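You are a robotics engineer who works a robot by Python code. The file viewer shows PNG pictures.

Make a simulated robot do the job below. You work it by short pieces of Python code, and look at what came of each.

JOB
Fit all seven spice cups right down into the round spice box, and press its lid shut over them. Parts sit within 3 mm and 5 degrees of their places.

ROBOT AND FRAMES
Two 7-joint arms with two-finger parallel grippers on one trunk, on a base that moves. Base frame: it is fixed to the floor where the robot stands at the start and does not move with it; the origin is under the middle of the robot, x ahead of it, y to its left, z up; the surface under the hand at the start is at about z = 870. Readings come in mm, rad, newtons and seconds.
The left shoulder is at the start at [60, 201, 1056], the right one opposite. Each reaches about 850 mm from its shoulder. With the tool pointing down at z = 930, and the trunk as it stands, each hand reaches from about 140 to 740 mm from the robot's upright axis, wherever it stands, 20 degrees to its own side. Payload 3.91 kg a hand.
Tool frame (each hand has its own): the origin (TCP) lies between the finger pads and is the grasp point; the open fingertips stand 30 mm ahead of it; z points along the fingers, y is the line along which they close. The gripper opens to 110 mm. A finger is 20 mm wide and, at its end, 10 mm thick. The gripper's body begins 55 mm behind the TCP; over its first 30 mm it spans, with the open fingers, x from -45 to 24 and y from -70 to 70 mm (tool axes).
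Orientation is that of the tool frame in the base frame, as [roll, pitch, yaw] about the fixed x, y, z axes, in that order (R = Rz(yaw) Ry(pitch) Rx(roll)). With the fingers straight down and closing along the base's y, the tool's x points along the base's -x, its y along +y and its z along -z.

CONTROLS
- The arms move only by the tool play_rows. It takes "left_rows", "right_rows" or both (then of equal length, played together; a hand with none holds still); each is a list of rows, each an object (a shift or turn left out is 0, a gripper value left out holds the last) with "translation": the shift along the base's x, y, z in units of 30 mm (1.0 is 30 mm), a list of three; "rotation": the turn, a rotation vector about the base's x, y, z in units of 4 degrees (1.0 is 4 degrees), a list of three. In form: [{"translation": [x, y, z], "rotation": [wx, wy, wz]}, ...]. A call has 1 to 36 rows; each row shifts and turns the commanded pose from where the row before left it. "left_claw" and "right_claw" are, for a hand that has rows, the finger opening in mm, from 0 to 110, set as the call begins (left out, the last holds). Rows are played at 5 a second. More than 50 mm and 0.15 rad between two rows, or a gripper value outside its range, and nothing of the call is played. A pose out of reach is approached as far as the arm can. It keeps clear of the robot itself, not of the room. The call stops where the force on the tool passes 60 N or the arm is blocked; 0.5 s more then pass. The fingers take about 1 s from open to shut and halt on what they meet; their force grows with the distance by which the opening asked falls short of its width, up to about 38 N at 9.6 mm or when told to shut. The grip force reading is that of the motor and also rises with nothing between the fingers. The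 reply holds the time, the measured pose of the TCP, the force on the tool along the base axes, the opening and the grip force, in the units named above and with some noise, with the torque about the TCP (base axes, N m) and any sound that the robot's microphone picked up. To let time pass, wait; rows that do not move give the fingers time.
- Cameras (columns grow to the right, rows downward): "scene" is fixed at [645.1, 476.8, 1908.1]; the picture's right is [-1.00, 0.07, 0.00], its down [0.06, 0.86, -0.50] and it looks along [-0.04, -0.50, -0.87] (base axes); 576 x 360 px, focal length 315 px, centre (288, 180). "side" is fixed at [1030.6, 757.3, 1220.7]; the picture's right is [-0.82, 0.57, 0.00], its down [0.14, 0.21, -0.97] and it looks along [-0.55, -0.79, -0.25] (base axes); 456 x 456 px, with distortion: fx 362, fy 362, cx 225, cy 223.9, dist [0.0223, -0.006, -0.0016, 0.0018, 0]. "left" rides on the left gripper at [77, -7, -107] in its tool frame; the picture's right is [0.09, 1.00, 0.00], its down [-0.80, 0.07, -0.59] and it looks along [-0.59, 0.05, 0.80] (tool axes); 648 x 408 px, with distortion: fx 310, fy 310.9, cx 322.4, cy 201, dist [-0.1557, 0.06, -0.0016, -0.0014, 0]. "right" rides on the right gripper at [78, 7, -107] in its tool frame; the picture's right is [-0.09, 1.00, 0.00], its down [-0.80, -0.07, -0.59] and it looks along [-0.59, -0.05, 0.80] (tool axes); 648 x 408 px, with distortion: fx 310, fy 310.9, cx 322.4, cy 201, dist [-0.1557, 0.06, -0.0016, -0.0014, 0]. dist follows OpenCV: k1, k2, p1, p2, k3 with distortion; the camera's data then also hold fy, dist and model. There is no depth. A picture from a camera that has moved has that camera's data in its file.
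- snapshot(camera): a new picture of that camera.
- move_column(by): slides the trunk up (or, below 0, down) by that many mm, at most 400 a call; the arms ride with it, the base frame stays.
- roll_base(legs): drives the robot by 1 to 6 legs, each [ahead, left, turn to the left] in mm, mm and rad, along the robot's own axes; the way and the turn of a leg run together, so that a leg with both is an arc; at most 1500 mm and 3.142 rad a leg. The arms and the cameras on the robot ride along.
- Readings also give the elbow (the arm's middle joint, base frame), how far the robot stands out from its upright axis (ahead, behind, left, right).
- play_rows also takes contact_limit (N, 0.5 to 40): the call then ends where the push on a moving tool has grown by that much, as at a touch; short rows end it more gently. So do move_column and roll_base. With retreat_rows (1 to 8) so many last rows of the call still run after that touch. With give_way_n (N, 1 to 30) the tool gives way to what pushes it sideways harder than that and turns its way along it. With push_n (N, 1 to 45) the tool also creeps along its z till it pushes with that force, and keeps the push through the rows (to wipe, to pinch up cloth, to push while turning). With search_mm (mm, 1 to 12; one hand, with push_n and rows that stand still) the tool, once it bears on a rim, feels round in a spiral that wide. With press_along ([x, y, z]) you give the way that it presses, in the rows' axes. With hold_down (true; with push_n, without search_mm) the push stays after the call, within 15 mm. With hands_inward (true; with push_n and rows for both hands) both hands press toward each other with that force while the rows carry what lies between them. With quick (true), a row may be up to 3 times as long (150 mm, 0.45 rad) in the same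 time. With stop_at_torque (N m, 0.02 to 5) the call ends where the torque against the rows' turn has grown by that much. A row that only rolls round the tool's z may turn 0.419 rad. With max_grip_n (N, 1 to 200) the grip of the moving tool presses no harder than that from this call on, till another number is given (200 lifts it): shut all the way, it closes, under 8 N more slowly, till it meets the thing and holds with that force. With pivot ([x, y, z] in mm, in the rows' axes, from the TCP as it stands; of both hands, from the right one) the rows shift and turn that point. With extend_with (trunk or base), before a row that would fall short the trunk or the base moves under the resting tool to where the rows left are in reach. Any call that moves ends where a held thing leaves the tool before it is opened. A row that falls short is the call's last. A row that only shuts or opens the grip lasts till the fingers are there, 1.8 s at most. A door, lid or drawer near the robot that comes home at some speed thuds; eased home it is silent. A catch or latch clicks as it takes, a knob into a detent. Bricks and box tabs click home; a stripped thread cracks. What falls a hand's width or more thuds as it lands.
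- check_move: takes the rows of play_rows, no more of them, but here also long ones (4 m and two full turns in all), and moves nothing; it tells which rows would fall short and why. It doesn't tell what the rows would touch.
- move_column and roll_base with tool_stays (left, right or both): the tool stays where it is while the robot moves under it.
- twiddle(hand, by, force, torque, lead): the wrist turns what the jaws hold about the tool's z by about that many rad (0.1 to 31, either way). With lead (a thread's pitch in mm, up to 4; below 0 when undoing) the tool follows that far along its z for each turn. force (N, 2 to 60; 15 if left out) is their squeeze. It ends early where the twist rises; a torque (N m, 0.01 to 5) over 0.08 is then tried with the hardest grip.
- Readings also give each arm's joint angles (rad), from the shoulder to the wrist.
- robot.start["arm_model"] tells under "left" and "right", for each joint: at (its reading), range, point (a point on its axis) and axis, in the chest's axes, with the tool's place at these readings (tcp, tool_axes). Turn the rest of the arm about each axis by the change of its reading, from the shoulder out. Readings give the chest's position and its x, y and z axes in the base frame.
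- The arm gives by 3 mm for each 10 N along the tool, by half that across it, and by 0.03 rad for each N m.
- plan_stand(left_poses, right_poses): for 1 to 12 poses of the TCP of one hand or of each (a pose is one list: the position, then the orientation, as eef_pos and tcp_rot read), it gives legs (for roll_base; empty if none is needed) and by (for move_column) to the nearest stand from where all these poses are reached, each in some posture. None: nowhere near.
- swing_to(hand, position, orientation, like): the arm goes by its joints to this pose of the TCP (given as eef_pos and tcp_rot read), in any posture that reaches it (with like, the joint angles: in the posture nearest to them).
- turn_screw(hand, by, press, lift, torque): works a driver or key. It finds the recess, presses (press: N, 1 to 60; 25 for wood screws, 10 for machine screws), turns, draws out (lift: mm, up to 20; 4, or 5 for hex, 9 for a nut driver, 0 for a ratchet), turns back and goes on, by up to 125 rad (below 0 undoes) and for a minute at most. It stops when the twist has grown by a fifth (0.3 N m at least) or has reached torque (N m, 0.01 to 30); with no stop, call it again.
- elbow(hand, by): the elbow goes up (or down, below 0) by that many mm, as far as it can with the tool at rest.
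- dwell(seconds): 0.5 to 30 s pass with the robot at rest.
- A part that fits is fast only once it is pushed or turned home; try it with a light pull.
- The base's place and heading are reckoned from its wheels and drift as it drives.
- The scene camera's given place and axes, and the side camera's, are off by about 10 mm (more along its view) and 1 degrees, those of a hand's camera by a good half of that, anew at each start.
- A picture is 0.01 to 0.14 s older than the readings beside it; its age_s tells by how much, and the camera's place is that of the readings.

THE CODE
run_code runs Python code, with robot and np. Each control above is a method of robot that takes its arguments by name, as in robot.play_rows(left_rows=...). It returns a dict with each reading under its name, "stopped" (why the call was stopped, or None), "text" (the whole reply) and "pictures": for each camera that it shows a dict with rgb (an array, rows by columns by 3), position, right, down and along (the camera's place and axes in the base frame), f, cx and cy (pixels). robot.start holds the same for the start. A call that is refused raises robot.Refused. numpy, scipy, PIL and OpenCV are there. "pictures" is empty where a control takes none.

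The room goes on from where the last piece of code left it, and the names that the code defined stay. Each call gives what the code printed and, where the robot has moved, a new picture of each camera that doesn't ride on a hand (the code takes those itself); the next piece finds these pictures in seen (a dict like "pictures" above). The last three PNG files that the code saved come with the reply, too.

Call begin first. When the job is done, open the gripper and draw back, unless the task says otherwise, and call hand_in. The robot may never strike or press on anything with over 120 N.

Request:
begin()

```text
The code runs in /workdir/runs/start0.
t: 0.0
left_eef_pos: [372.1, 62.6, 1146.2]
left_tcp_rot: [-3.141, 0.0, 3.141]
left_contact_force: [-0.6, -0.2, 0.0]
left_torque: [-0.01, 0.0, -0.02]
left_width: 109.7
left_gripper_force: 0.1
left_joint angles: [-0.644, 0.269, -0.005, 1.609, -0.279, 1.48, 0.695]
left_elbow: [130.2, 260.7, 1381.5]
right_eef_pos: [374.4, -241.2, 1117.3]
right_tcp_rot: [-3.141, 0.0, 3.14]
right_contact_force: [-0.3, 0.0, 0.1]
right_torque: [0.0, -0.02, 0.03]
right_width: 110.1
right_gripper_force: 0.0
right_joint angles: [0.075, 0.044, 0.253, 1.77, -0.361, 1.405, 0.253]
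right_elbow: [76.9, -314.6, 1371.1]
trunk travel left (down, up): [-500.0, 90.0]
robot x, y, heading: [-0.5, 2.9, 0.0]
stands out: [425.0, 287.0, 334.0, 387.0]
chest position: [1.9, -0.2, 1056.0]
chest axes: [[1.0, 0.0, -0.0013], [0.0, 1.0, 0.0004], [0.0013, -0.0004, 1.0]]
at 0 s; pictures: scene, side
```

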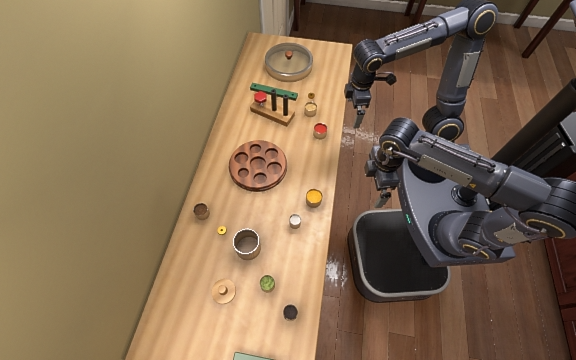

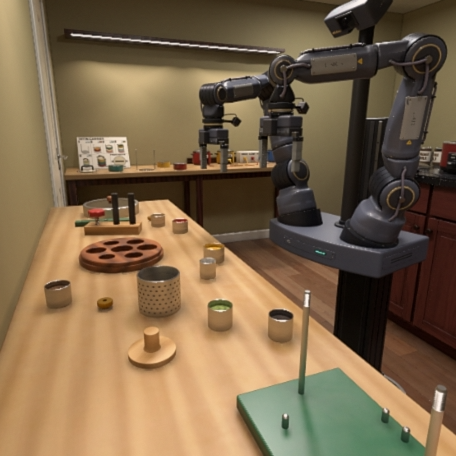

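```python
from PIL import Image
import cv2, json
print(robot.start.keys())
for k,v in robot.start['pictures'].items():
    print(k,{a:b for a,b in v.items() if a!='rgb'})
def save(img,name,s=1):
    im=Image.fromarray(img)
    if s!=1: im=im.resize((int(im.width*s),int(im.height*s)),Image.BICUBIC)
    im.save(name)
sc=robot.start['pictures']['scene']['rgb']
save(sc[20:360,150:380],'sc.png',4)
l=robot.snapshot(camera='left'); r=robot.snapshot(camera='right')
print(l['text'])
for x in (l,r):
  for k,v in x['pictures'].items():
    print(k,{a:b for a,b in v.items() if a!='rgb'})
save(l['pictures']['left']['rgb'],'l.png',2);save(r['pictures']['right']['rgb'],'r.png',2)
print(robot.start['arm_model'])
```

```text
dict_keys(['stopped', 'text', 't', 'left_eef_pos', 'left_tcp_rot', 'left_contact_force', 'left_torque', 'left_width', 'left_gripper_force', 'left_joint angles', 'left_elbow', 'right_eef_pos', 'right_tcp_rot', 'right_contact_force', 'right_torque', 'right_width', 'right_gripper_force', 'right_joint angles', 'right_elbow', 'trunk travel left (down, up)', 'robot x, y, heading', 'stands out', 'chest position', 'chest axes', 'pictures', 'arm_model'])
scene {'position': array([ 645.1,  476.8, 1908.1]), 'right': array([-0.9975,  0.0705,  0.    ]), 'down': array([ 0.061 ,  0.8631, -0.5014]), 'along': array([-0.0353, -0.5001, -0.8652]), 'f': 314.8, 'cx': 288.0, 'cy': 180.0, 'age_s': 0.111}
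right {'position': array([ 296.7, -236.2, 1221.7]), 'right': array([ 0.0896,  0.996 , -0.0011]), 'down': array([ 0.7999, -0.0714,  0.5958]), 'along': array([ 0.5933, -0.0542, -0.8032]), 'f': 310.0, 'cx': 322.4, 'cy': 201.0, 'fy': 310.9, 'dist': array([-0.1557,  0.06  , -0.0016, -0.0014,  0.    ]), 'model': 'radial', 'age_s': 0.112}
left {'position': array([ 295.3,   55.2, 1254. ]), 'right': array([-8.990e-02,  9.959e-01,  6.000e-04]), 'down': array([0.8017, 0.072 , 0.5934]), 'along': array([ 0.5909,  0.0538, -0.8049]), 'f': 310.0, 'cx': 322.4, 'cy': 201.0, 'fy': 310.9, 'dist': array([-0.1557,  0.06  , -0.0016, -0.0014,  0.    ]), 'model': 'radial', 'age_s': 0.12}
side {'position': array([1030.6,  757.3, 1220.7]), 'right': array([-0.8206,  0.5716,  0.    ]), 'down': array([ 0.1444,  0.2073, -0.9676]), 'along': array([-0.553 , -0.7939, -0.2526]), 'f': 362.0, 'cx': 225.0, 'cy': 223.9, 'fy': 362.0, 'dist': array([ 0.0223, -0.006 , -0.0016,  0.0018,  0.    ]), 'model': 'radial', 'age_s': 0.102}
taken
left {'position': array([ 295.3,   55.2, 1254. ]), 'right': array([-8.990e-02,  9.959e-01,  6.000e-04]), 'down': array([0.8017, 0.072 , 0.5934]), 'along': array([ 0.5909,  0.0538, -0.8049]), 'f': 310.0, 'cx': 322.4, 'cy': 201.0, 'fy': 310.9, 'dist': array([-0.1557,  0.06  , -0.0016, -0.0014,  0.    ]), 'model': 'radial', 'age_s': 0.12}
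right {'position': array([ 296.7, -236.2, 1221.7]), 'right': array([ 0.0896,  0.996 , -0.0011]), 'down': array([ 0.7999, -0.0714,  0.5958]), 'along': array([ 0.5933, -0.0542, -0.8032]), 'f': 310.0, 'cx': 322.4, 'cy': 201.0, 'fy': 310.9, 'dist': array([-0.1557,  0.06  , -0.0016, -0.0014,  0.    ]), 'model': 'radial', 'age_s': 0.112}
{'left': {'at': [-0.64472, 0.2693, -0.00489, 1.60919, -0.27873, 1.48091, 0.69551], 'range': [[-2.25147, 2.25147], [-1.46608, 2.05949], [-2.56563, 2.56563], [0.03491, 2.6529], [-2.86234, 2.86234], [-2.00713, 2.00713], [-3.00197, 3.00197]], 'point': [[58.9, 146.6, -150.9], [58.7, 201.8, 0.2], [80.1, 220.2, 97.6], [130.1, 262.9, 324.9], [206.5, 199.2, 316.1], [368.8, 63.8, 297.4], [368.9, 63.8, 227.4]], 'axis': [[-0.0012, 0.3433, 0.9392], [0.6013, 0.7507, -0.2736], [-0.2114, -0.1808, -0.9606], [0.5975, 0.7538, -0.2734], [-0.7648, 0.6382, 0.0881], [0.6407, 0.7678, 0.0007], [-0.0018, 0.0005, 1.0]], 'slides': [False, False, False, False, False, False, False], 'tcp': [369.1, 63.7, 92.4], 'tool_axes': [[-1.0, -0.0001, -0.0018], [-0.0001, 1.0, -0.0005], [0.0018, -0.0005, -1.0]]}, 'right': {'at': [0.07435, 0.04328, 0.25272, 1.76907, -0.36059, 1.40516, 0.25342], 'range': [[-2.25147, 2.25147], [-1.46608, 2.05949], [-2.56563, 2.56563], [0.03491, 2.6529], [-2.86234, 2.86234], [-2.00713, 2.00713], [-3.00197, 3.00197]], 'point': [[58.9, -145.9, -150.8], [58.7, -201.0, 0.4], [62.9, -236.0, 95.4], [72.8, -317.7, 317.3], [168.2, -293.2, 301.1], [371.0, -241.1, 266.6], [371.2, -241.1, 196.6]], 'axis': [[0.0012, 0.3425, -0.9395], [0.0738, 0.9369, 0.3417], [0.0419, -0.3452, 0.9376], [-0.1777, 0.9209, 0.347], [0.9557, 0.2456, -0.1624], [-0.2491, 0.9685, -0.0013], [0.0027, -0.0006, -1.0]], 'slides': [False, False, False, False, False, False, False], 'tcp': [371.6, -241.2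, 61.6], 'tool_axes': [[-1.0, 0.0016, -0.0027], [0.0016, 1.0, -0.0006], [0.0027, -0.0006, -1.0]]}}
at 0 s; pictures: sc.png, l.png, r.png
```

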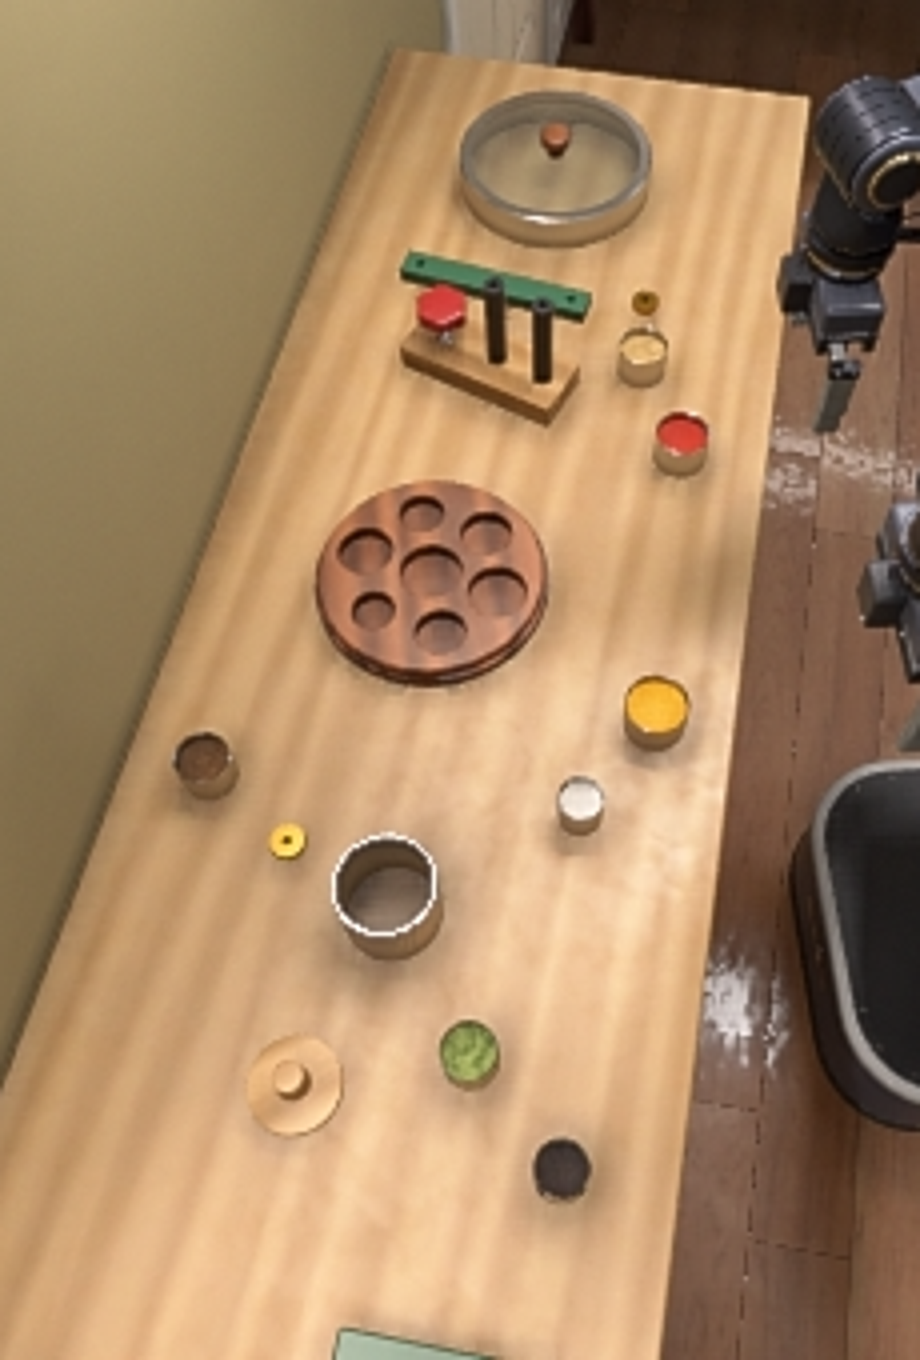

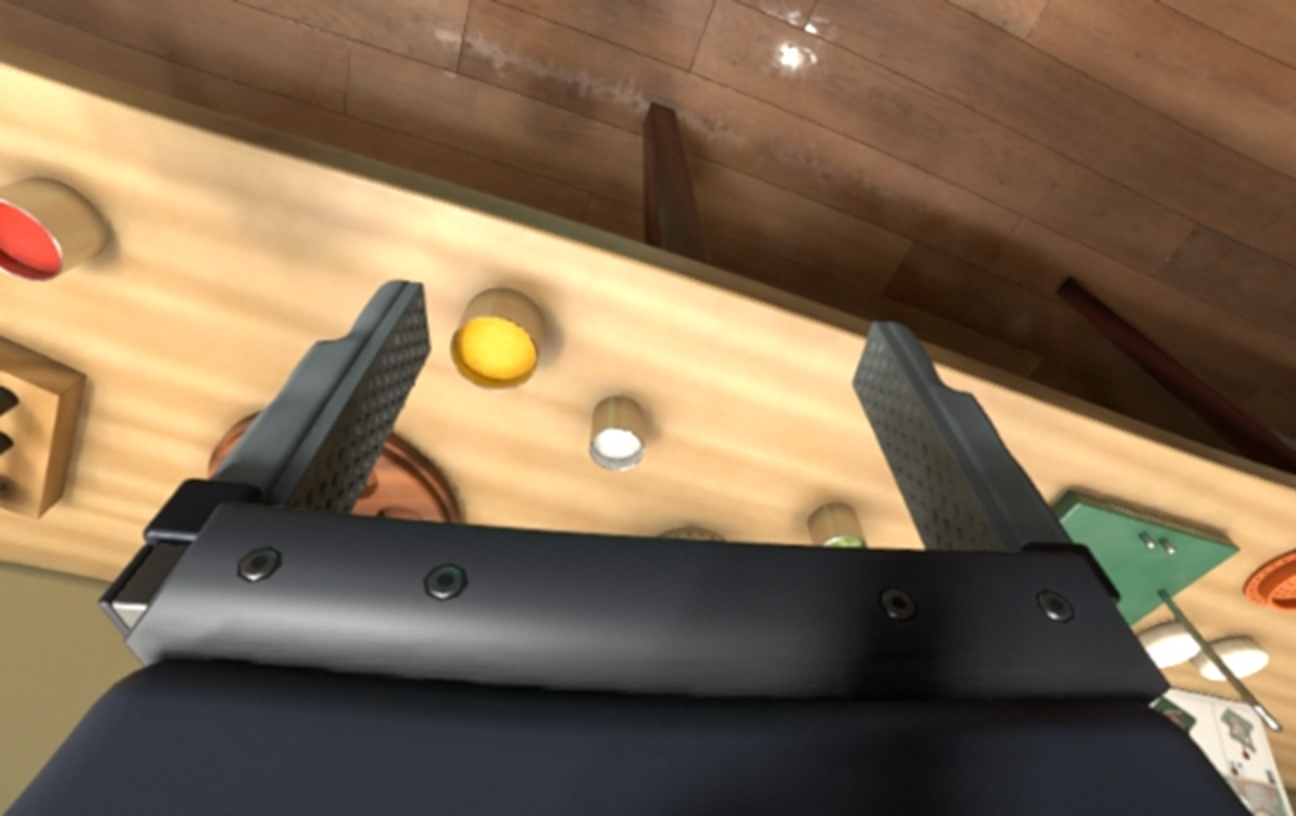

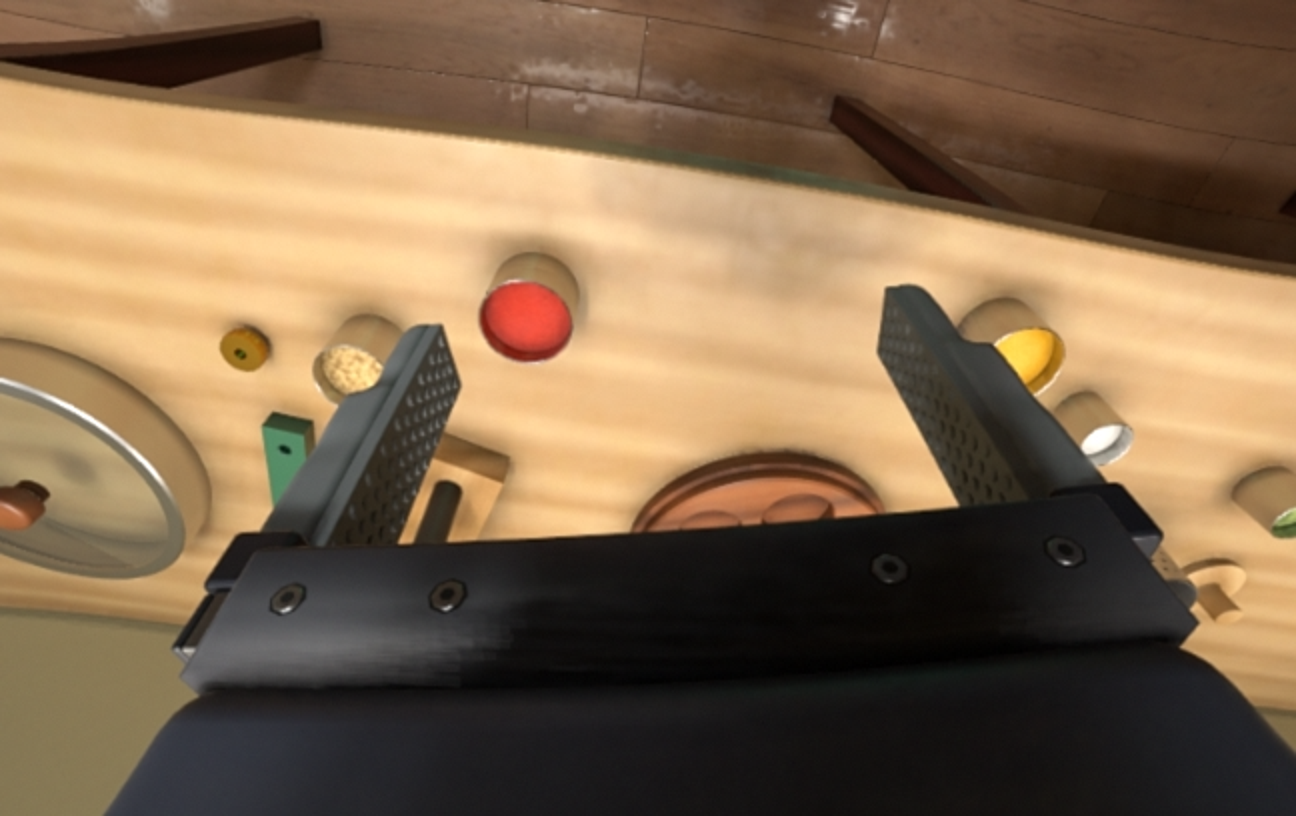

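```python
from scipy.spatial.transform import Rotation as Rot
def ray(p,u,v):
    f=p['f']; fy=p.get('fy',f)
    if 'dist' in p:
        K=np.array([[f,0,p['cx']],[0,fy,p['cy']],[0,0,1]])
        x,y=cv2.undistortPointsIter(np.array([[[u,v]]],float),K,np.array(p['dist'],float),None,None,(3,50,1e-9))[0,0]
    else:
        x=(u-p['cx'])/f; y=(v-p['cy'])/fy
    d=np.array(p['along'])+x*np.array(p['right'])+y*np.array(p['down'])
    return d/np.linalg.norm(d)
def bp(p,u,v,z):
    d=ray(p,u,v); o=np.array(p['position'])
    return o+d*(z-o[2])/d[2]
def proj(p,P):
    P=np.atleast_2d(P)-np.array(p['position'])
    Z=P@p['along']; x=P@p['right']/Z; y=P@p['down']/Z
    f=p['f']; fy=p.get('fy',f)
    if 'dist' in p:
        k1,k2,p1,p2,k3=p['dist']; r2=x*x+y*y
        c=1+k1*r2+k2*r2*r2+k3*r2**3
        x,y=x*c+2*p1*x*y+p2*(r2+2*x*x), y*c+p1*(r2+2*y*y)+2*p2*x*y
    return np.stack([p['cx']+f*x,p['cy']+fy*y],1)
S=robot.start['pictures']['scene']
pts={'sesame':(643,350),'red':(682,434),'yellow':(657,706),'white':(581,800),'brown':(203,758),'green':(469,1050),'black':(562,1166),'box':(432,576),'lidknob':(555,137),'lid':(555,160),'bigcup':(385,884),'woodlid':(292,1080),'post1':(494,287),'post2':(542,306),'redknob':(441,305)}
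for k,(u,v) in pts.items():
    print(k,bp(S,150+u/4-0.375,20+v/4-0.375,905).round())
for u,v in [(808,98),(740,700),(665,1340),(395,50),(0,1090)]:
    print(bp(S,150+u/4,20+v/4,870).round())
L0=l['pictures']['left'];R0=r['pictures']['right']
def tri(obs):
    A=np.zeros((3,3));b=np.zeros(3)
    for p,u,v in obs:
        d=ray(p,u,v);M=np.eye(3)-np.outer(d,d);A+=M;b+=M@np.array(p['position'])
    X=np.linalg.solve(A,b)
    return X,[np.round(proj(p,X)[0]-[u,v],1) for p,u,v in obs]
print(tri([(L0,495/2,351/2),(R0,1025/2,360/2)]))
print(tri([(L0,616/2,447/2),(R0,1106/2,441/2)]))
print(tri([(L0,495/2,351/2),(S,150+657/4,20+706/4)]))
print(tri([(R0,526/2,320/2),(S,150+682/4,20+434/4)]))
```

```text
sesame [ 484. -454.  905.]
red [ 456. -337.  905.]
yellow [517. -30. 905.]
white [592.  55. 905.]
brown [918.  -7. 905.]
green [695. 257. 905.]
black [630. 346. 905.]
box [ 714. -183.  905.]
lidknob [ 553. -800.  905.]
lid [ 556. -760.  905.]
bigcup [760. 119. 905.]
woodlid [831. 270. 905.]
post1 [ 638. -557.  905.]
post2 [ 587. -525.  905.]
redknob [ 697. -534.  905.]
[ 223. -894.  870.]
[433. -47. 870.]
[563. 464. 870.]
[  745. -1027.   870.]
[1066.  256.  870.]
(array([509.9626275 , -21.35878769, 918.44786338]), [array([-0., -0.]), array([ 0., -0.])])
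(array([583.53917929,  60.79410738, 918.03546796]), [array([-0. ,  0.1]), array([-0. , -0.2])])
(array([515.78416933, -24.33695859, 910.50468456]), [array([-0.9,  0.4]), array([0.1, 0.3])])
(array([ 457.60195335, -318.32757082,  922.89560088]), [array([-1.3,  1.5]), array([0.3, 0.5])])
at 0 s; pictures: none, as the robot has not moved
```

```python
n=np.array([0.970,-0.243,0]);t=np.array([0.243,0.970,0])
for p,u,v in [(L0,660/2,105/2),(L0,1066/2,283/2),(R0,318/2,33/2),(R0,838/2,108/2)]:
    X=bp(p,u,v,0);print(X.round(),X@n,X@t)
for p,u,v in [(L0,10/2,62/2),(L0,650/2,268/2),(L0,1290/2,487/2),(R0,5/2,80/2),(R0,650/2,160/2),(R0,1290/2,272/2)]:
    X=bp(p,u,v,870);print('edge',X.round(),X@n,X@t)
save(sc[120:360,320:576],'sc.png',4)
sd=robot.start['pictures']['side']['rgb']
save(sd,'sd.png',3)
print(robot.plan_stand(left_poses=[[918,-7,930,np.pi,0,np.pi],[714,-183,930,np.pi,0,np.pi],[630,346,930,np.pi,0,np.pi]],right_poses=[[556,-760,960,np.pi,0,np.pi],[714,-183,960,np.pi,0,np.pi]]))
```

```text
[516. 105.   0.] 474.6461922975889 227.46886364800338
[ 784. 1096.    0.] 493.81307029185166 1253.2463105288473
[ 326. -831.   -0.] 517.6186814587221 -726.7570286936142
[548. 105.   0.] 506.2893493706929 235.56590687952965
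edge [ 366. -311.  870.] 430.2511533849888 -212.98107485573038
edge [467.  74. 870.] 434.45735843914355 185.52795860567372
edge [625. 715. 870.] 431.9698376660957 845.6184235470745
edge [ 309. -588.  870.] 442.38128610200613 -495.804916861023
edge [ 390. -242.  870.] 437.12603099017434 -139.92645981665066
edge [488. 182. 870.] 429.4145142593073 295.130169020589
{'stopped': None, 'text': 'legs: None\nby: None', 'legs': None, 'by': None, 'pictures': {}}
at 0 s; pictures: scene, side, sc.png, sd.png
```

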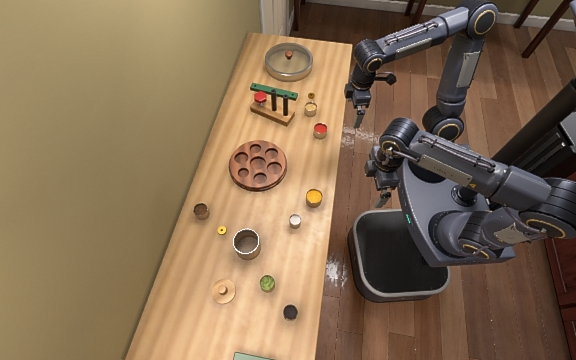

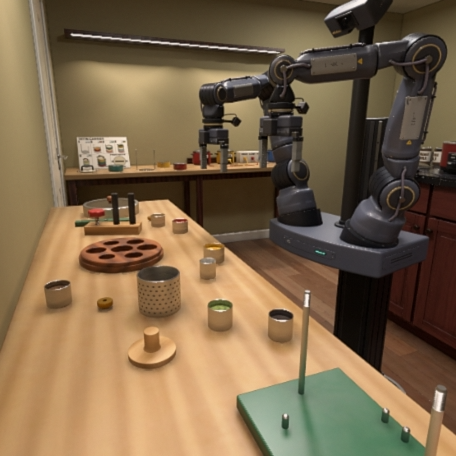

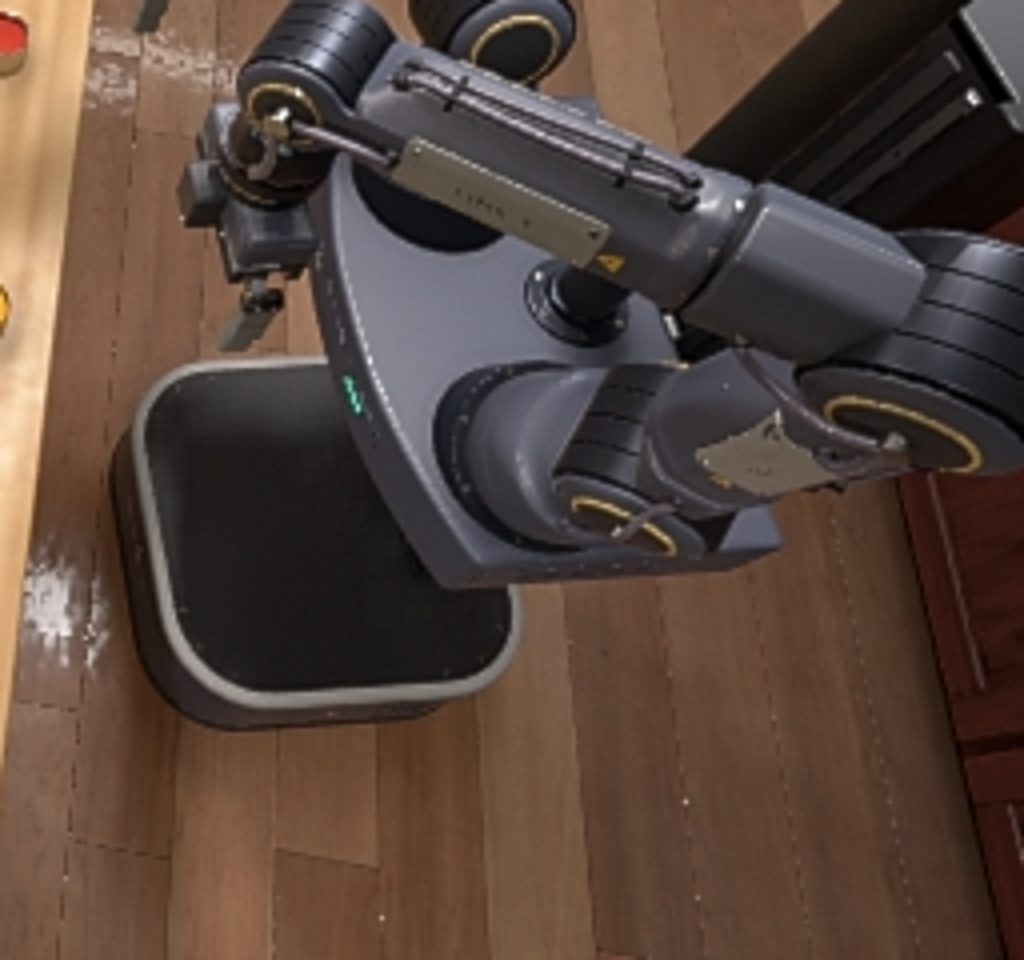

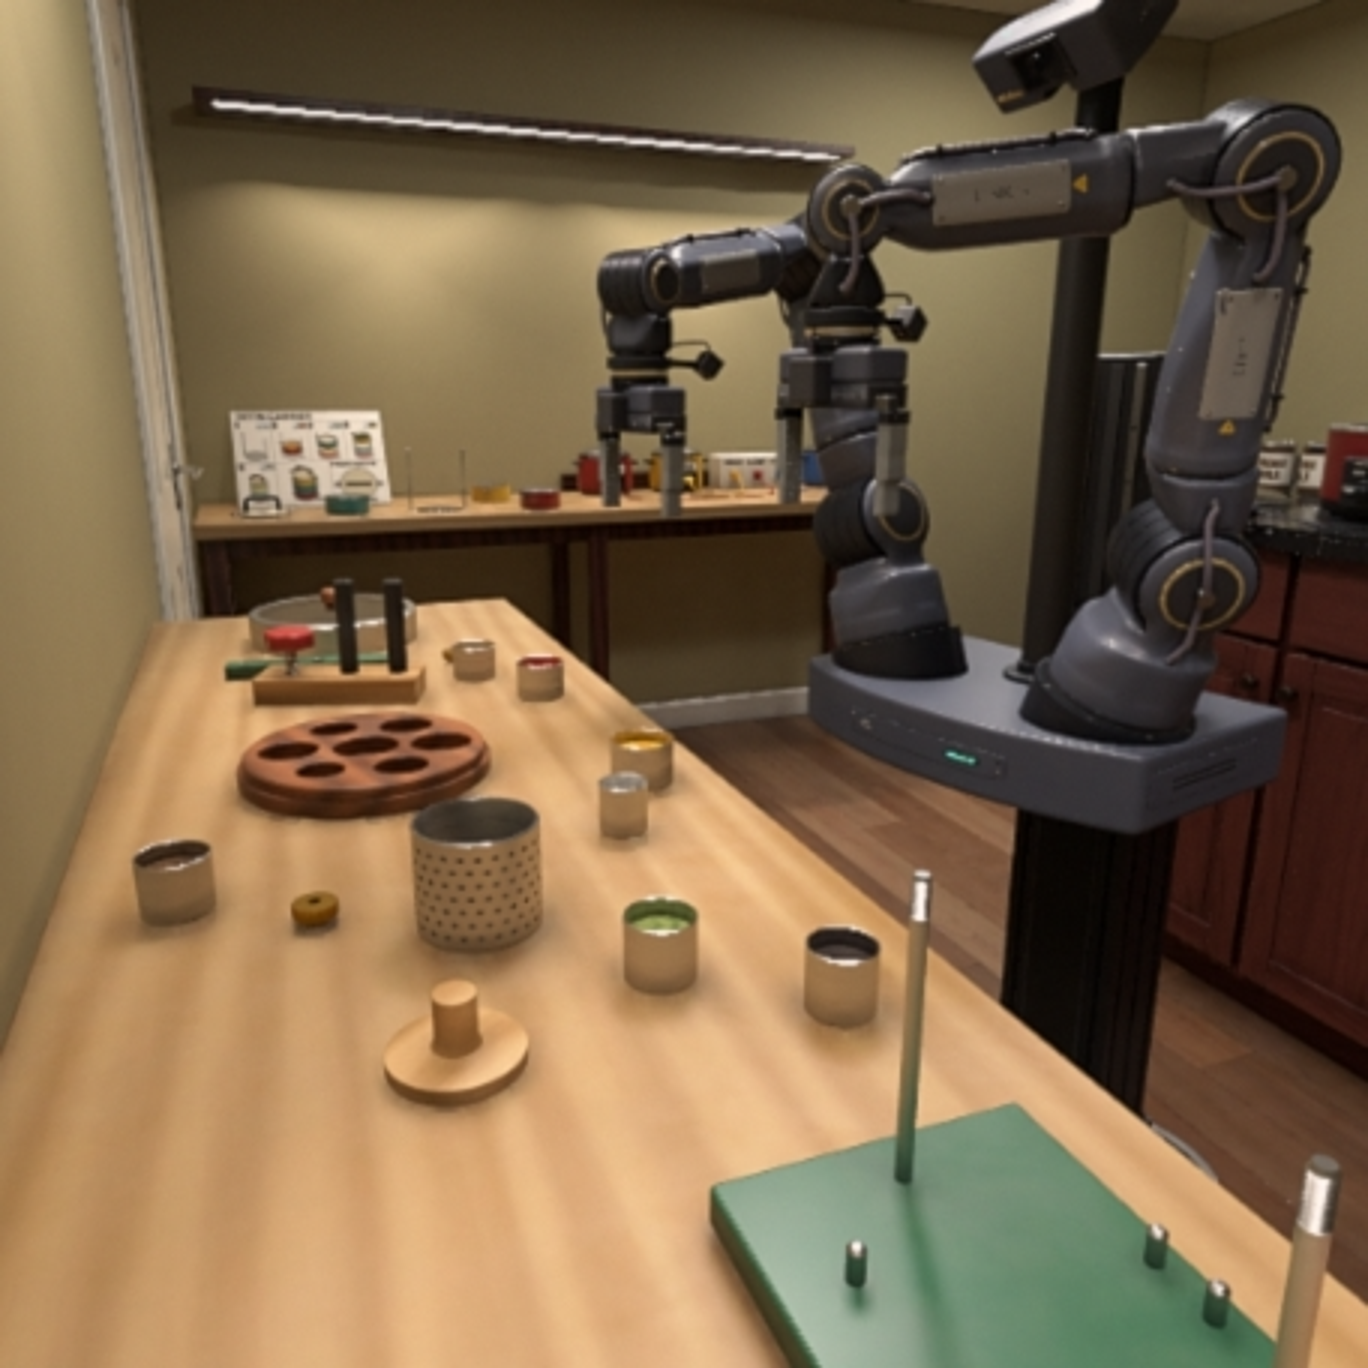

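```python
SD=robot.start['pictures']['side']
print('chest corner top',tri([(S,320+478/4,120+560/4),(SD,1148/3,762/3)]))
print('chest corner bot',tri([(S,320+445/4,120+587/4),(SD,1142/3,832/3)]))
print('led',tri([(S,320+352/4,120+395/4),(SD,960/3,757/3)]))
for u,v in [(135,430),(150,540),(180,650),(250,705),(470,695),(520,630),(200,360)]:
    print([bp(S,320+u/4,120+v/4,z).round()[:2] for z in (200,250,300)])
```

```text
chest corner top (array([129.51257605, 223.64230749, 885.64908075]), [array([0.3, 0.3]), array([-0.5, -0. ])])
chest corner bot (array([131.42778099, 227.40605075, 818.00693295]), [array([0.2, 0.2]), array([-0.3, -0. ])])
led (array([182.42791651,  56.80407375, 853.01000525]), [array([-0.7, -0.5]), array([1. , 0.1])])
[array([ 219., -168.]), array([ 232., -149.]), array([ 244., -130.])]
[array([227.,  -7.]), array([239.,   7.]), array([252.,  21.])]
[array([214., 142.]), array([227., 151.]), array([239., 161.])]
[array([137., 216.]), array([152., 224.]), array([167., 232.])]
[array([-150.,  224.]), array([-127.,  232.]), array([-103.,  239.])]
[array([-242.,  148.]), array([-216.,  158.]), array([-190.,  167.])]
[array([ 104., -271.]), array([ 120., -249.]), array([ 136., -227.])]
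at 0 s; pictures: none, as the robot has not moved
```

```python
r=robot.roll_base(legs=[[0,0,-0.24],[0,-45,0],[185,0,0]],contact_limit=15)
print(r['text'])
```

```text
t: 7.4
left_eef_pos: [545.0, -112.3, 1147.0]
left_tcp_rot: [3.141, -0.002, 2.907]
left_contact_force: [-0.1, -0.8, 0.6]
left_torque: [-0.01, 0.03, 0.01]
left_width: 109.7
left_gripper_force: 0.0
left_joint angles: [-0.644, 0.271, -0.005, 1.609, -0.279, 1.482, 0.695]
left_elbow: [356.2, 135.6, 1377.7]
right_eef_pos: [477.2, -409.4, 1115.4]
right_tcp_rot: [-3.141, -0.003, 2.902]
right_contact_force: [0.6, 0.3, -0.8]
right_torque: [-0.02, 0.0, 0.0]
right_width: 110.1
right_gripper_force: 0.1
right_joint angles: [0.075, 0.044, 0.253, 1.768, -0.36, 1.405, 0.253]
right_elbow: [166.7, -414.2, 1371.7]
trunk travel left (down, up): [-500.0, 90.0]
robot x, y, heading: [169.5, -83.8, -0.232]
stands out: [426.0, 287.0, 334.0, 387.0]
chest position: [169.3, -88.3, 1054.3]
chest axes: [[0.9725, -0.2328, -0.002], [0.2328, 0.9725, 0.0004], [0.0018, -0.0008, 1.0]]
at 7 s; pictures: scene, side
```

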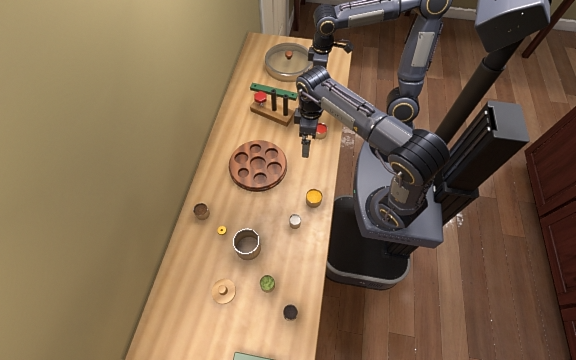

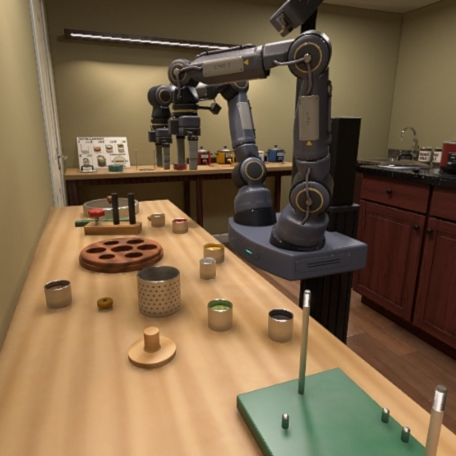

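```python
import pickle
st={'r':r}
def upd(r):
    st['r']=r; return r
def pose(h,r=None):
    r=r or st['r']
    return np.array(r[h+'_eef_pos'],float),Rot.from_euler('xyz',r[h+'_tcp_rot'])
HEAD=-0.232
def down(yaw=0,tilt=0,roll=0):
    # yaw: relative to base x (0: closing along y, camera at -x); tilt>0: fingers lean away from camera side
    return Rot.from_euler('z',yaw)*Rot.from_euler('y',-tilt)*Rot.from_euler('x',roll)*Rot.from_euler('xyz',[np.pi,0,np.pi])
def mkrows(p0,R0,p1,R1,step=30,rstep=0.1,ease=True):
    d=np.array(p1,float)-p0; w=(R1*R0.inv()).as_rotvec()
    N=max(1,int(np.ceil(max(np.linalg.norm(d)/step,np.linalg.norm(w)/rstep))))
    if ease and N>=2:
        ws=np.array([0.35,0.7]+[1]*(N-2)+[0.7,0.35]); ws=ws/ws.sum()
    else: ws=np.ones(N)/N
    return [{'translation':(d*k/30).tolist(),'rotation':(w*k/np.radians(4)).tolist()} for k in ws]
def brief(h,r=None):
    r=r or st['r']
    print(h,'t',r['t'],'pos',r[h+'_eef_pos'],'rot',r[h+'_tcp_rot'],'F',r[h+'_contact_force'],'T',r[h+'_torque'],'w',r[h+'_width'],'g',r[h+'_gripper_force'],'stop',r['stopped'])
    ex=[ln for ln in r['text'].split('\n') if not ln.startswith(('t:','left_','right_','trunk tr','robot x','stands','chest'))]
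    if ex: print('   ',ex)
def play(h,rows,claw=None,**kw):
    for i in range(0,len(rows),36):
        a={h+'_rows':rows[i:i+36]}
        if claw is not None: a[h+'_claw']=float(claw)
        r=upd(robot.play_rows(**a,**kw))
        if r['stopped']: break
    return r
def goto(h,p,R=None,step=30,rstep=0.1,claw=None,show=True,**kw):
    p0,R0=pose(h)
    if R is None: R=R0
    r=play(h,mkrows(p0,R0,p,R,step,rstep),claw,**kw)
    if show or r['stopped']: brief(h)
    return r
def check(h,p,R):
    p0,R0=pose(h)
    rows=mkrows(p0,R0,p,R,45,0.14,False)
    return robot.check_move(**{h+'_rows':rows[:36]})['text']
views=[]
def snap(h,name=None,s=2,settle=True):
    if settle: upd(robot.dwell(seconds=0.5))
    x=robot.snapshot(camera=h); p=dict(x['pictures'][h]); p['hand']=h; p['tcp'],p['R']=pose(h); p['w']=st['r'][h+'_width']
    views.append(p)
    if name: save(p['rgb'],name,s)
    return p
print(check('left',[640,-165,1020],down(HEAD)))
goto('left',[640,-165,1020],down(HEAD))
p=snap('left','l.png'); brief('left'); print(x.keys())
```

```text
every row is in reach
left t 10.2 pos [638.9, -164.4, 1020.6] rot [3.141, -0.002, 2.909] F [0.1, 0.0, 0.1] T [0.0, 0.02, -0.01] w 109.7 g 0.0 stop None
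    ["left joints allow a turn about the tool's z of: [4.014, -3.316]"]
left t 10.7 pos [638.9, -164.6, 1020.5] rot [3.141, -0.002, 2.907] F [0.2, 0.1, 0.1] T [-0.02, -0.01, 0.02] w 109.7 g 0.0 stop None
dict_keys(['stopped', 'text', 'taken', 'pictures'])
at 11 s; pictures: scene, side, l.png
```

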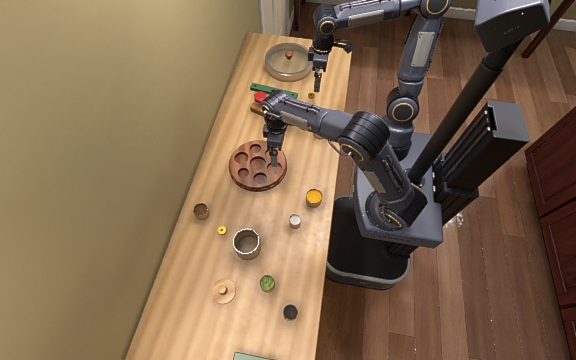

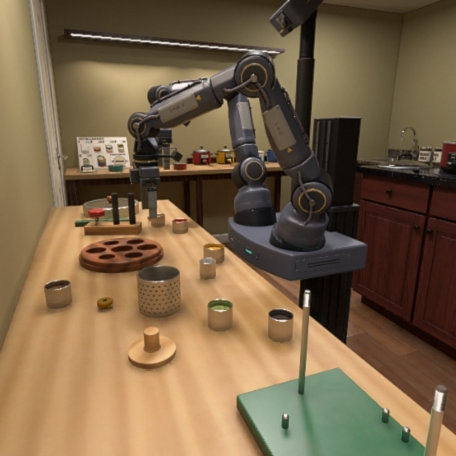

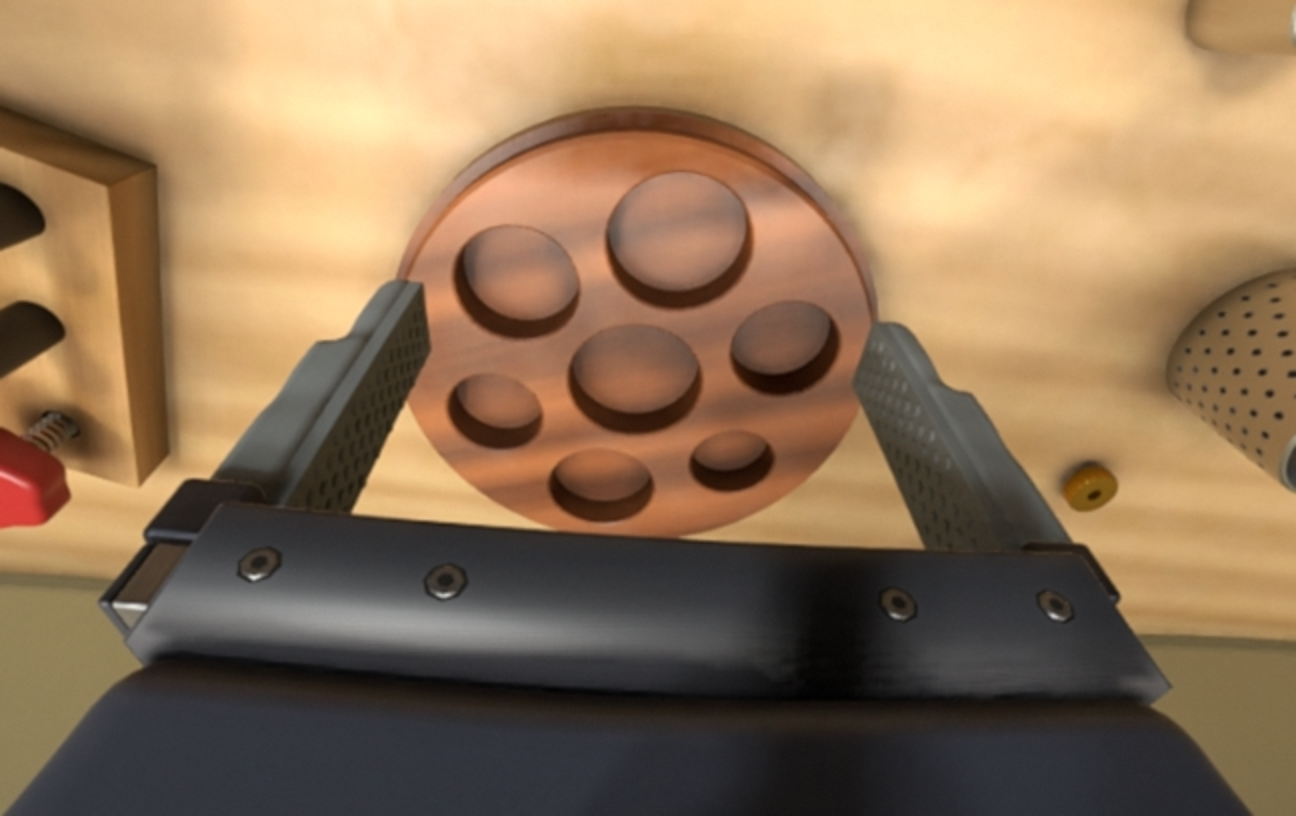

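```python
C=np.array([712,-180.])
for dy,d,z in [(0.0,25,965),(0.8,45,985),(1.6,45,985),(2.5,35,970),(1.2,75,1030),(-0.8,45,985),(-1.6,45,985),(-2.4,35,970),(-3.1,35,985)]:
    y=HEAD+dy
    P=[C[0]-d*np.cos(y),C[1]-d*np.sin(y),z]
    r=goto('left',P,down(y),show=False)
    p=snap('left'); brief('left')
def mosaic(ps,name,cols=3,s=1,crop=None):
    ims=[p['rgb'] if isinstance(p,dict) else p for p in ps]
    if crop: ims=[i[crop[0]:crop[1],crop[2]:crop[3]] for i in ims]
    while len(ims)%cols: ims.append(np.zeros_like(ims[0]))
    save(np.vstack([np.hstack(ims[i:i+cols]) for i in range(0,len(ims),cols)]),name,s)
mosaic(views[1:],'m.png',3,1.3,(0,290,120,530))
```

```text
left t 12.6 pos [686.8, -172.6, 966.3] rot [3.139, -0.002, 2.907] F [-0.1, 0.1, 0.3] T [0.0, 0.0, -0.02] w 109.7 g 0.1 stop None
left t 15.5 pos [675.8, -206.0, 983.9] rot [3.14, 0.008, -2.568] F [-0.2, 0.3, -1.3] T [0.02, 0.01, 0.01] w 109.7 g 0.0 stop None
left t 18.5 pos [701.9, -223.6, 984.2] rot [3.141, 0.002, -1.774] F [-0.1, -0.3, 0.2] T [0.0, -0.01, 0.0] w 109.7 g 0.2 stop None
left t 21.8 pos [735.1, -206.7, 971.0] rot [-3.137, -0.004, -0.873] F [-0.2, 1.0, 0.1] T [-0.04, -0.02, -0.01] w 109.7 g 0.1 stop None
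left t 25.9 pos [668.1, -241.4, 1029.6] rot [3.139, 0.004, -2.175] F [-0.1, -0.3, 0.2] T [0.03, -0.02, 0.03] w 109.7 g 0.1 stop None
left t 31.0 pos [689.8, -141.5, 985.3] rot [-3.136, 0.0, 2.109] F [0.2, 0.1, 0.6] T [-0.01, 0.03, 0.02] w 109.7 g 0.0 stop None
left t 33.7 pos [722.7, -136.4, 985.8] rot [-3.14, -0.004, 1.311] F [-0.1, -0.3, 1.1] T [0.0, 0.0, -0.02] w 109.7 g 0.1 stop None
left t 36.7 pos [743.2, -162.2, 970.8] rot [-3.141, 0.006, 0.509] F [-0.4, -0.5, -0.6] T [-0.02, 0.02, 0.01] w 109.7 g 0.1 stop None
left t 39.5 pos [746.0, -186.4, 983.8] rot [3.141, -0.003, -0.186] F [0.5, -0.2, -0.2] T [0.01, -0.03, 0.04] w 109.7 g 0.1 stop None
at 39 s; pictures: scene, side, m.png
```

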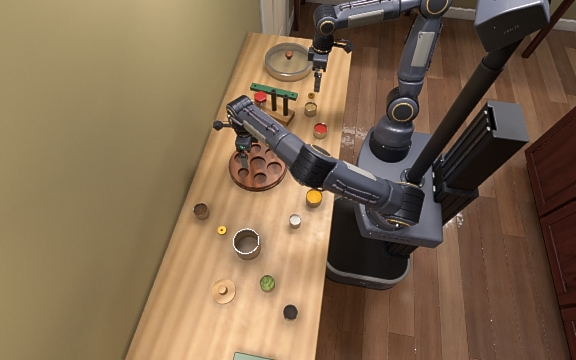

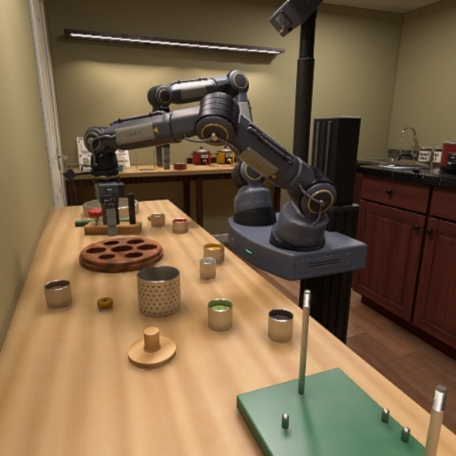

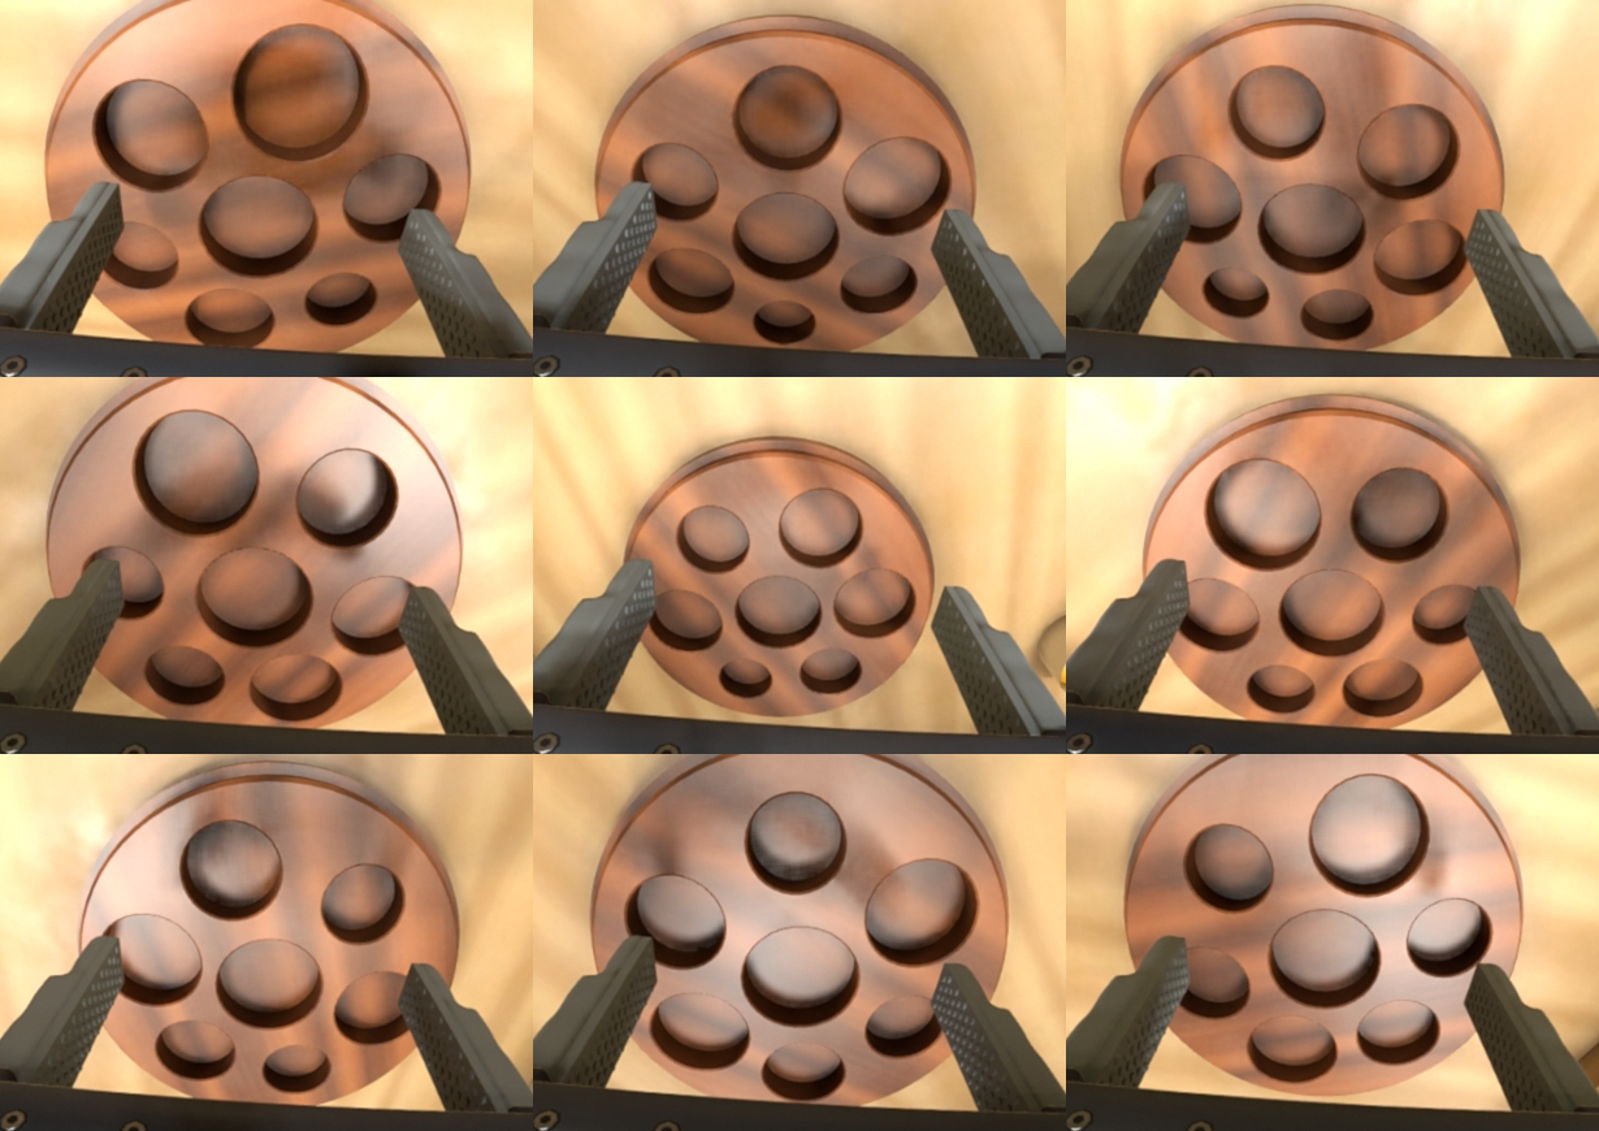

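```python
from scipy.optimize import least_squares
from scipy.ndimage import map_coordinates, gaussian_filter
cal={'left':np.zeros(6),'right':np.zeros(6)}
def cc(p,c=None):
    if 'hand' not in p: return p
    c=cal[p['hand']] if c is None else c
    M=np.array([p['right'],p['down'],p['along']]).T
    U,_,Vt=np.linalg.svd(M); M=U@Vt
    M2=M@Rot.from_rotvec(c[3:6]).as_matrix()
    q=dict(p); q['position']=np.array(p['position'])+M@c[:3]; q['right'],q['down'],q['along']=M2.T
    q.pop('hand'); return q
def circ(x,y,z,r,n=72):
    a=np.arange(n)*2*np.pi/n
    return np.stack([x+r*np.cos(a),y+r*np.sin(a),np.full(n,z)],1)
def overlay(p,curves,s=2,col=(0,255,0)):
    q=cc(p); im=cv2.resize(p['rgb'],None,fx=s,fy=s,interpolation=cv2.INTER_CUBIC)
    for c in curves:
        for u,v in (proj(q,c)+0.5)*s-0.5:
            if abs(u)<1e4 and abs(v)<1e4: cv2.circle(im,(int(round(u)),int(round(v))),1,col,-1)
    return im
# hand picked centres (mosaic px) for first fit
def mp(i,u,v): return (120+(u/1.3-410*(i%3)), v/1.3-290*(i//3))
cen0=[(635,378),(679,238),(785,347),(732,461),(601,485),(495,410),(516,280)]
H=np.array([bp(views[0],u/2,v/2,895)[:2] for u,v in cen0]); print(H.round())
picks={1:[(258,225),(300,92),(392,196),(341,298),(230,318),(151,135)],
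2:[(785,235),(787,117),(897,185),(878,283),(784,321),(691,279),(675,181)],
3:[(1312,227),(1277,111),(1408,150),(1336,313),(1236,291)],
4:[(255,595),(196,472),(347,498),(296,686),(184,674)],
5:[(778,611),(713,538),(820,528),(874,602),(830,670),(745,677)],
6:[(1331,612),(1263,514),(1399,514),(1382,688),(1280,688)],
7:[(268,983),(231,869),(362,903),(296,1067),(195,1049)],
8:[(800,973),(795,843),(920,911),(803,1070),(700,1030),(675,921)],
9:[(1324,957),(1369,835),(1448,937),(1398,1031),(1292,1048),(1228,867)]}
obs=[(0,j,u/2,v/2) for j,(u,v) in enumerate(cen0)]
for i,l_ in picks.items():
    for u,v in l_:
        uu,vv=mp(i-1,u,v); X=bp(views[i],uu,vv,895); d=np.linalg.norm(H-X[:2],axis=1); obs.append((i,int(d.argmin()),uu,vv))
def res(x):
    out=[]
    qs={i:cc(views[i],x[:6]) for i in range(10)}
    for i,j,u,v in obs:
        pp=proj(qs[i],circ(x[7+2*j],x[8+2*j],x[6],24,16)); out+=list((pp.max(0)+pp.min(0))/2-[u,v])
    return np.r_[out,x[:3]/5,x[3:6]/0.01]
s_=least_squares(res,np.r_[np.zeros(6),895,H.ravel()],loss='soft_l1')
print(s_.x.round(3),np.std(s_.fun))
cal['left']=s_.x[:6]; Z0=s_.x[6]; H=s_.x[7:].reshape(7,2)
mosaic([overlay(views[i],[circ(*h,Z0,24,36) for h in H]) for i in (1,3,6,8)],'m.png',2,1,(0,580,240,1060))
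```

```text
[[ 717. -180.]
 [ 654. -153.]
 [ 711. -112.]
 [ 774. -140.]
 [ 780. -208.]
 [ 725. -249.]
 [ 662. -221.]]
[-6.05000e-01 -3.16400e+00 -1.28100e+00 -5.00000e-03  1.00000e-03
  2.00000e-03  8.93181e+02  7.17812e+02 -1.81327e+02  6.54228e+02
 -1.53432e+02  7.10520e+02 -1.12063e+02  7.73518e+02 -1.40101e+02
  7.81310e+02 -2.09367e+02  7.24984e+02 -2.50018e+02  6.61720e+02
 -2.22090e+02] 0.8545786864449895
at 39 s; pictures: m.png
```

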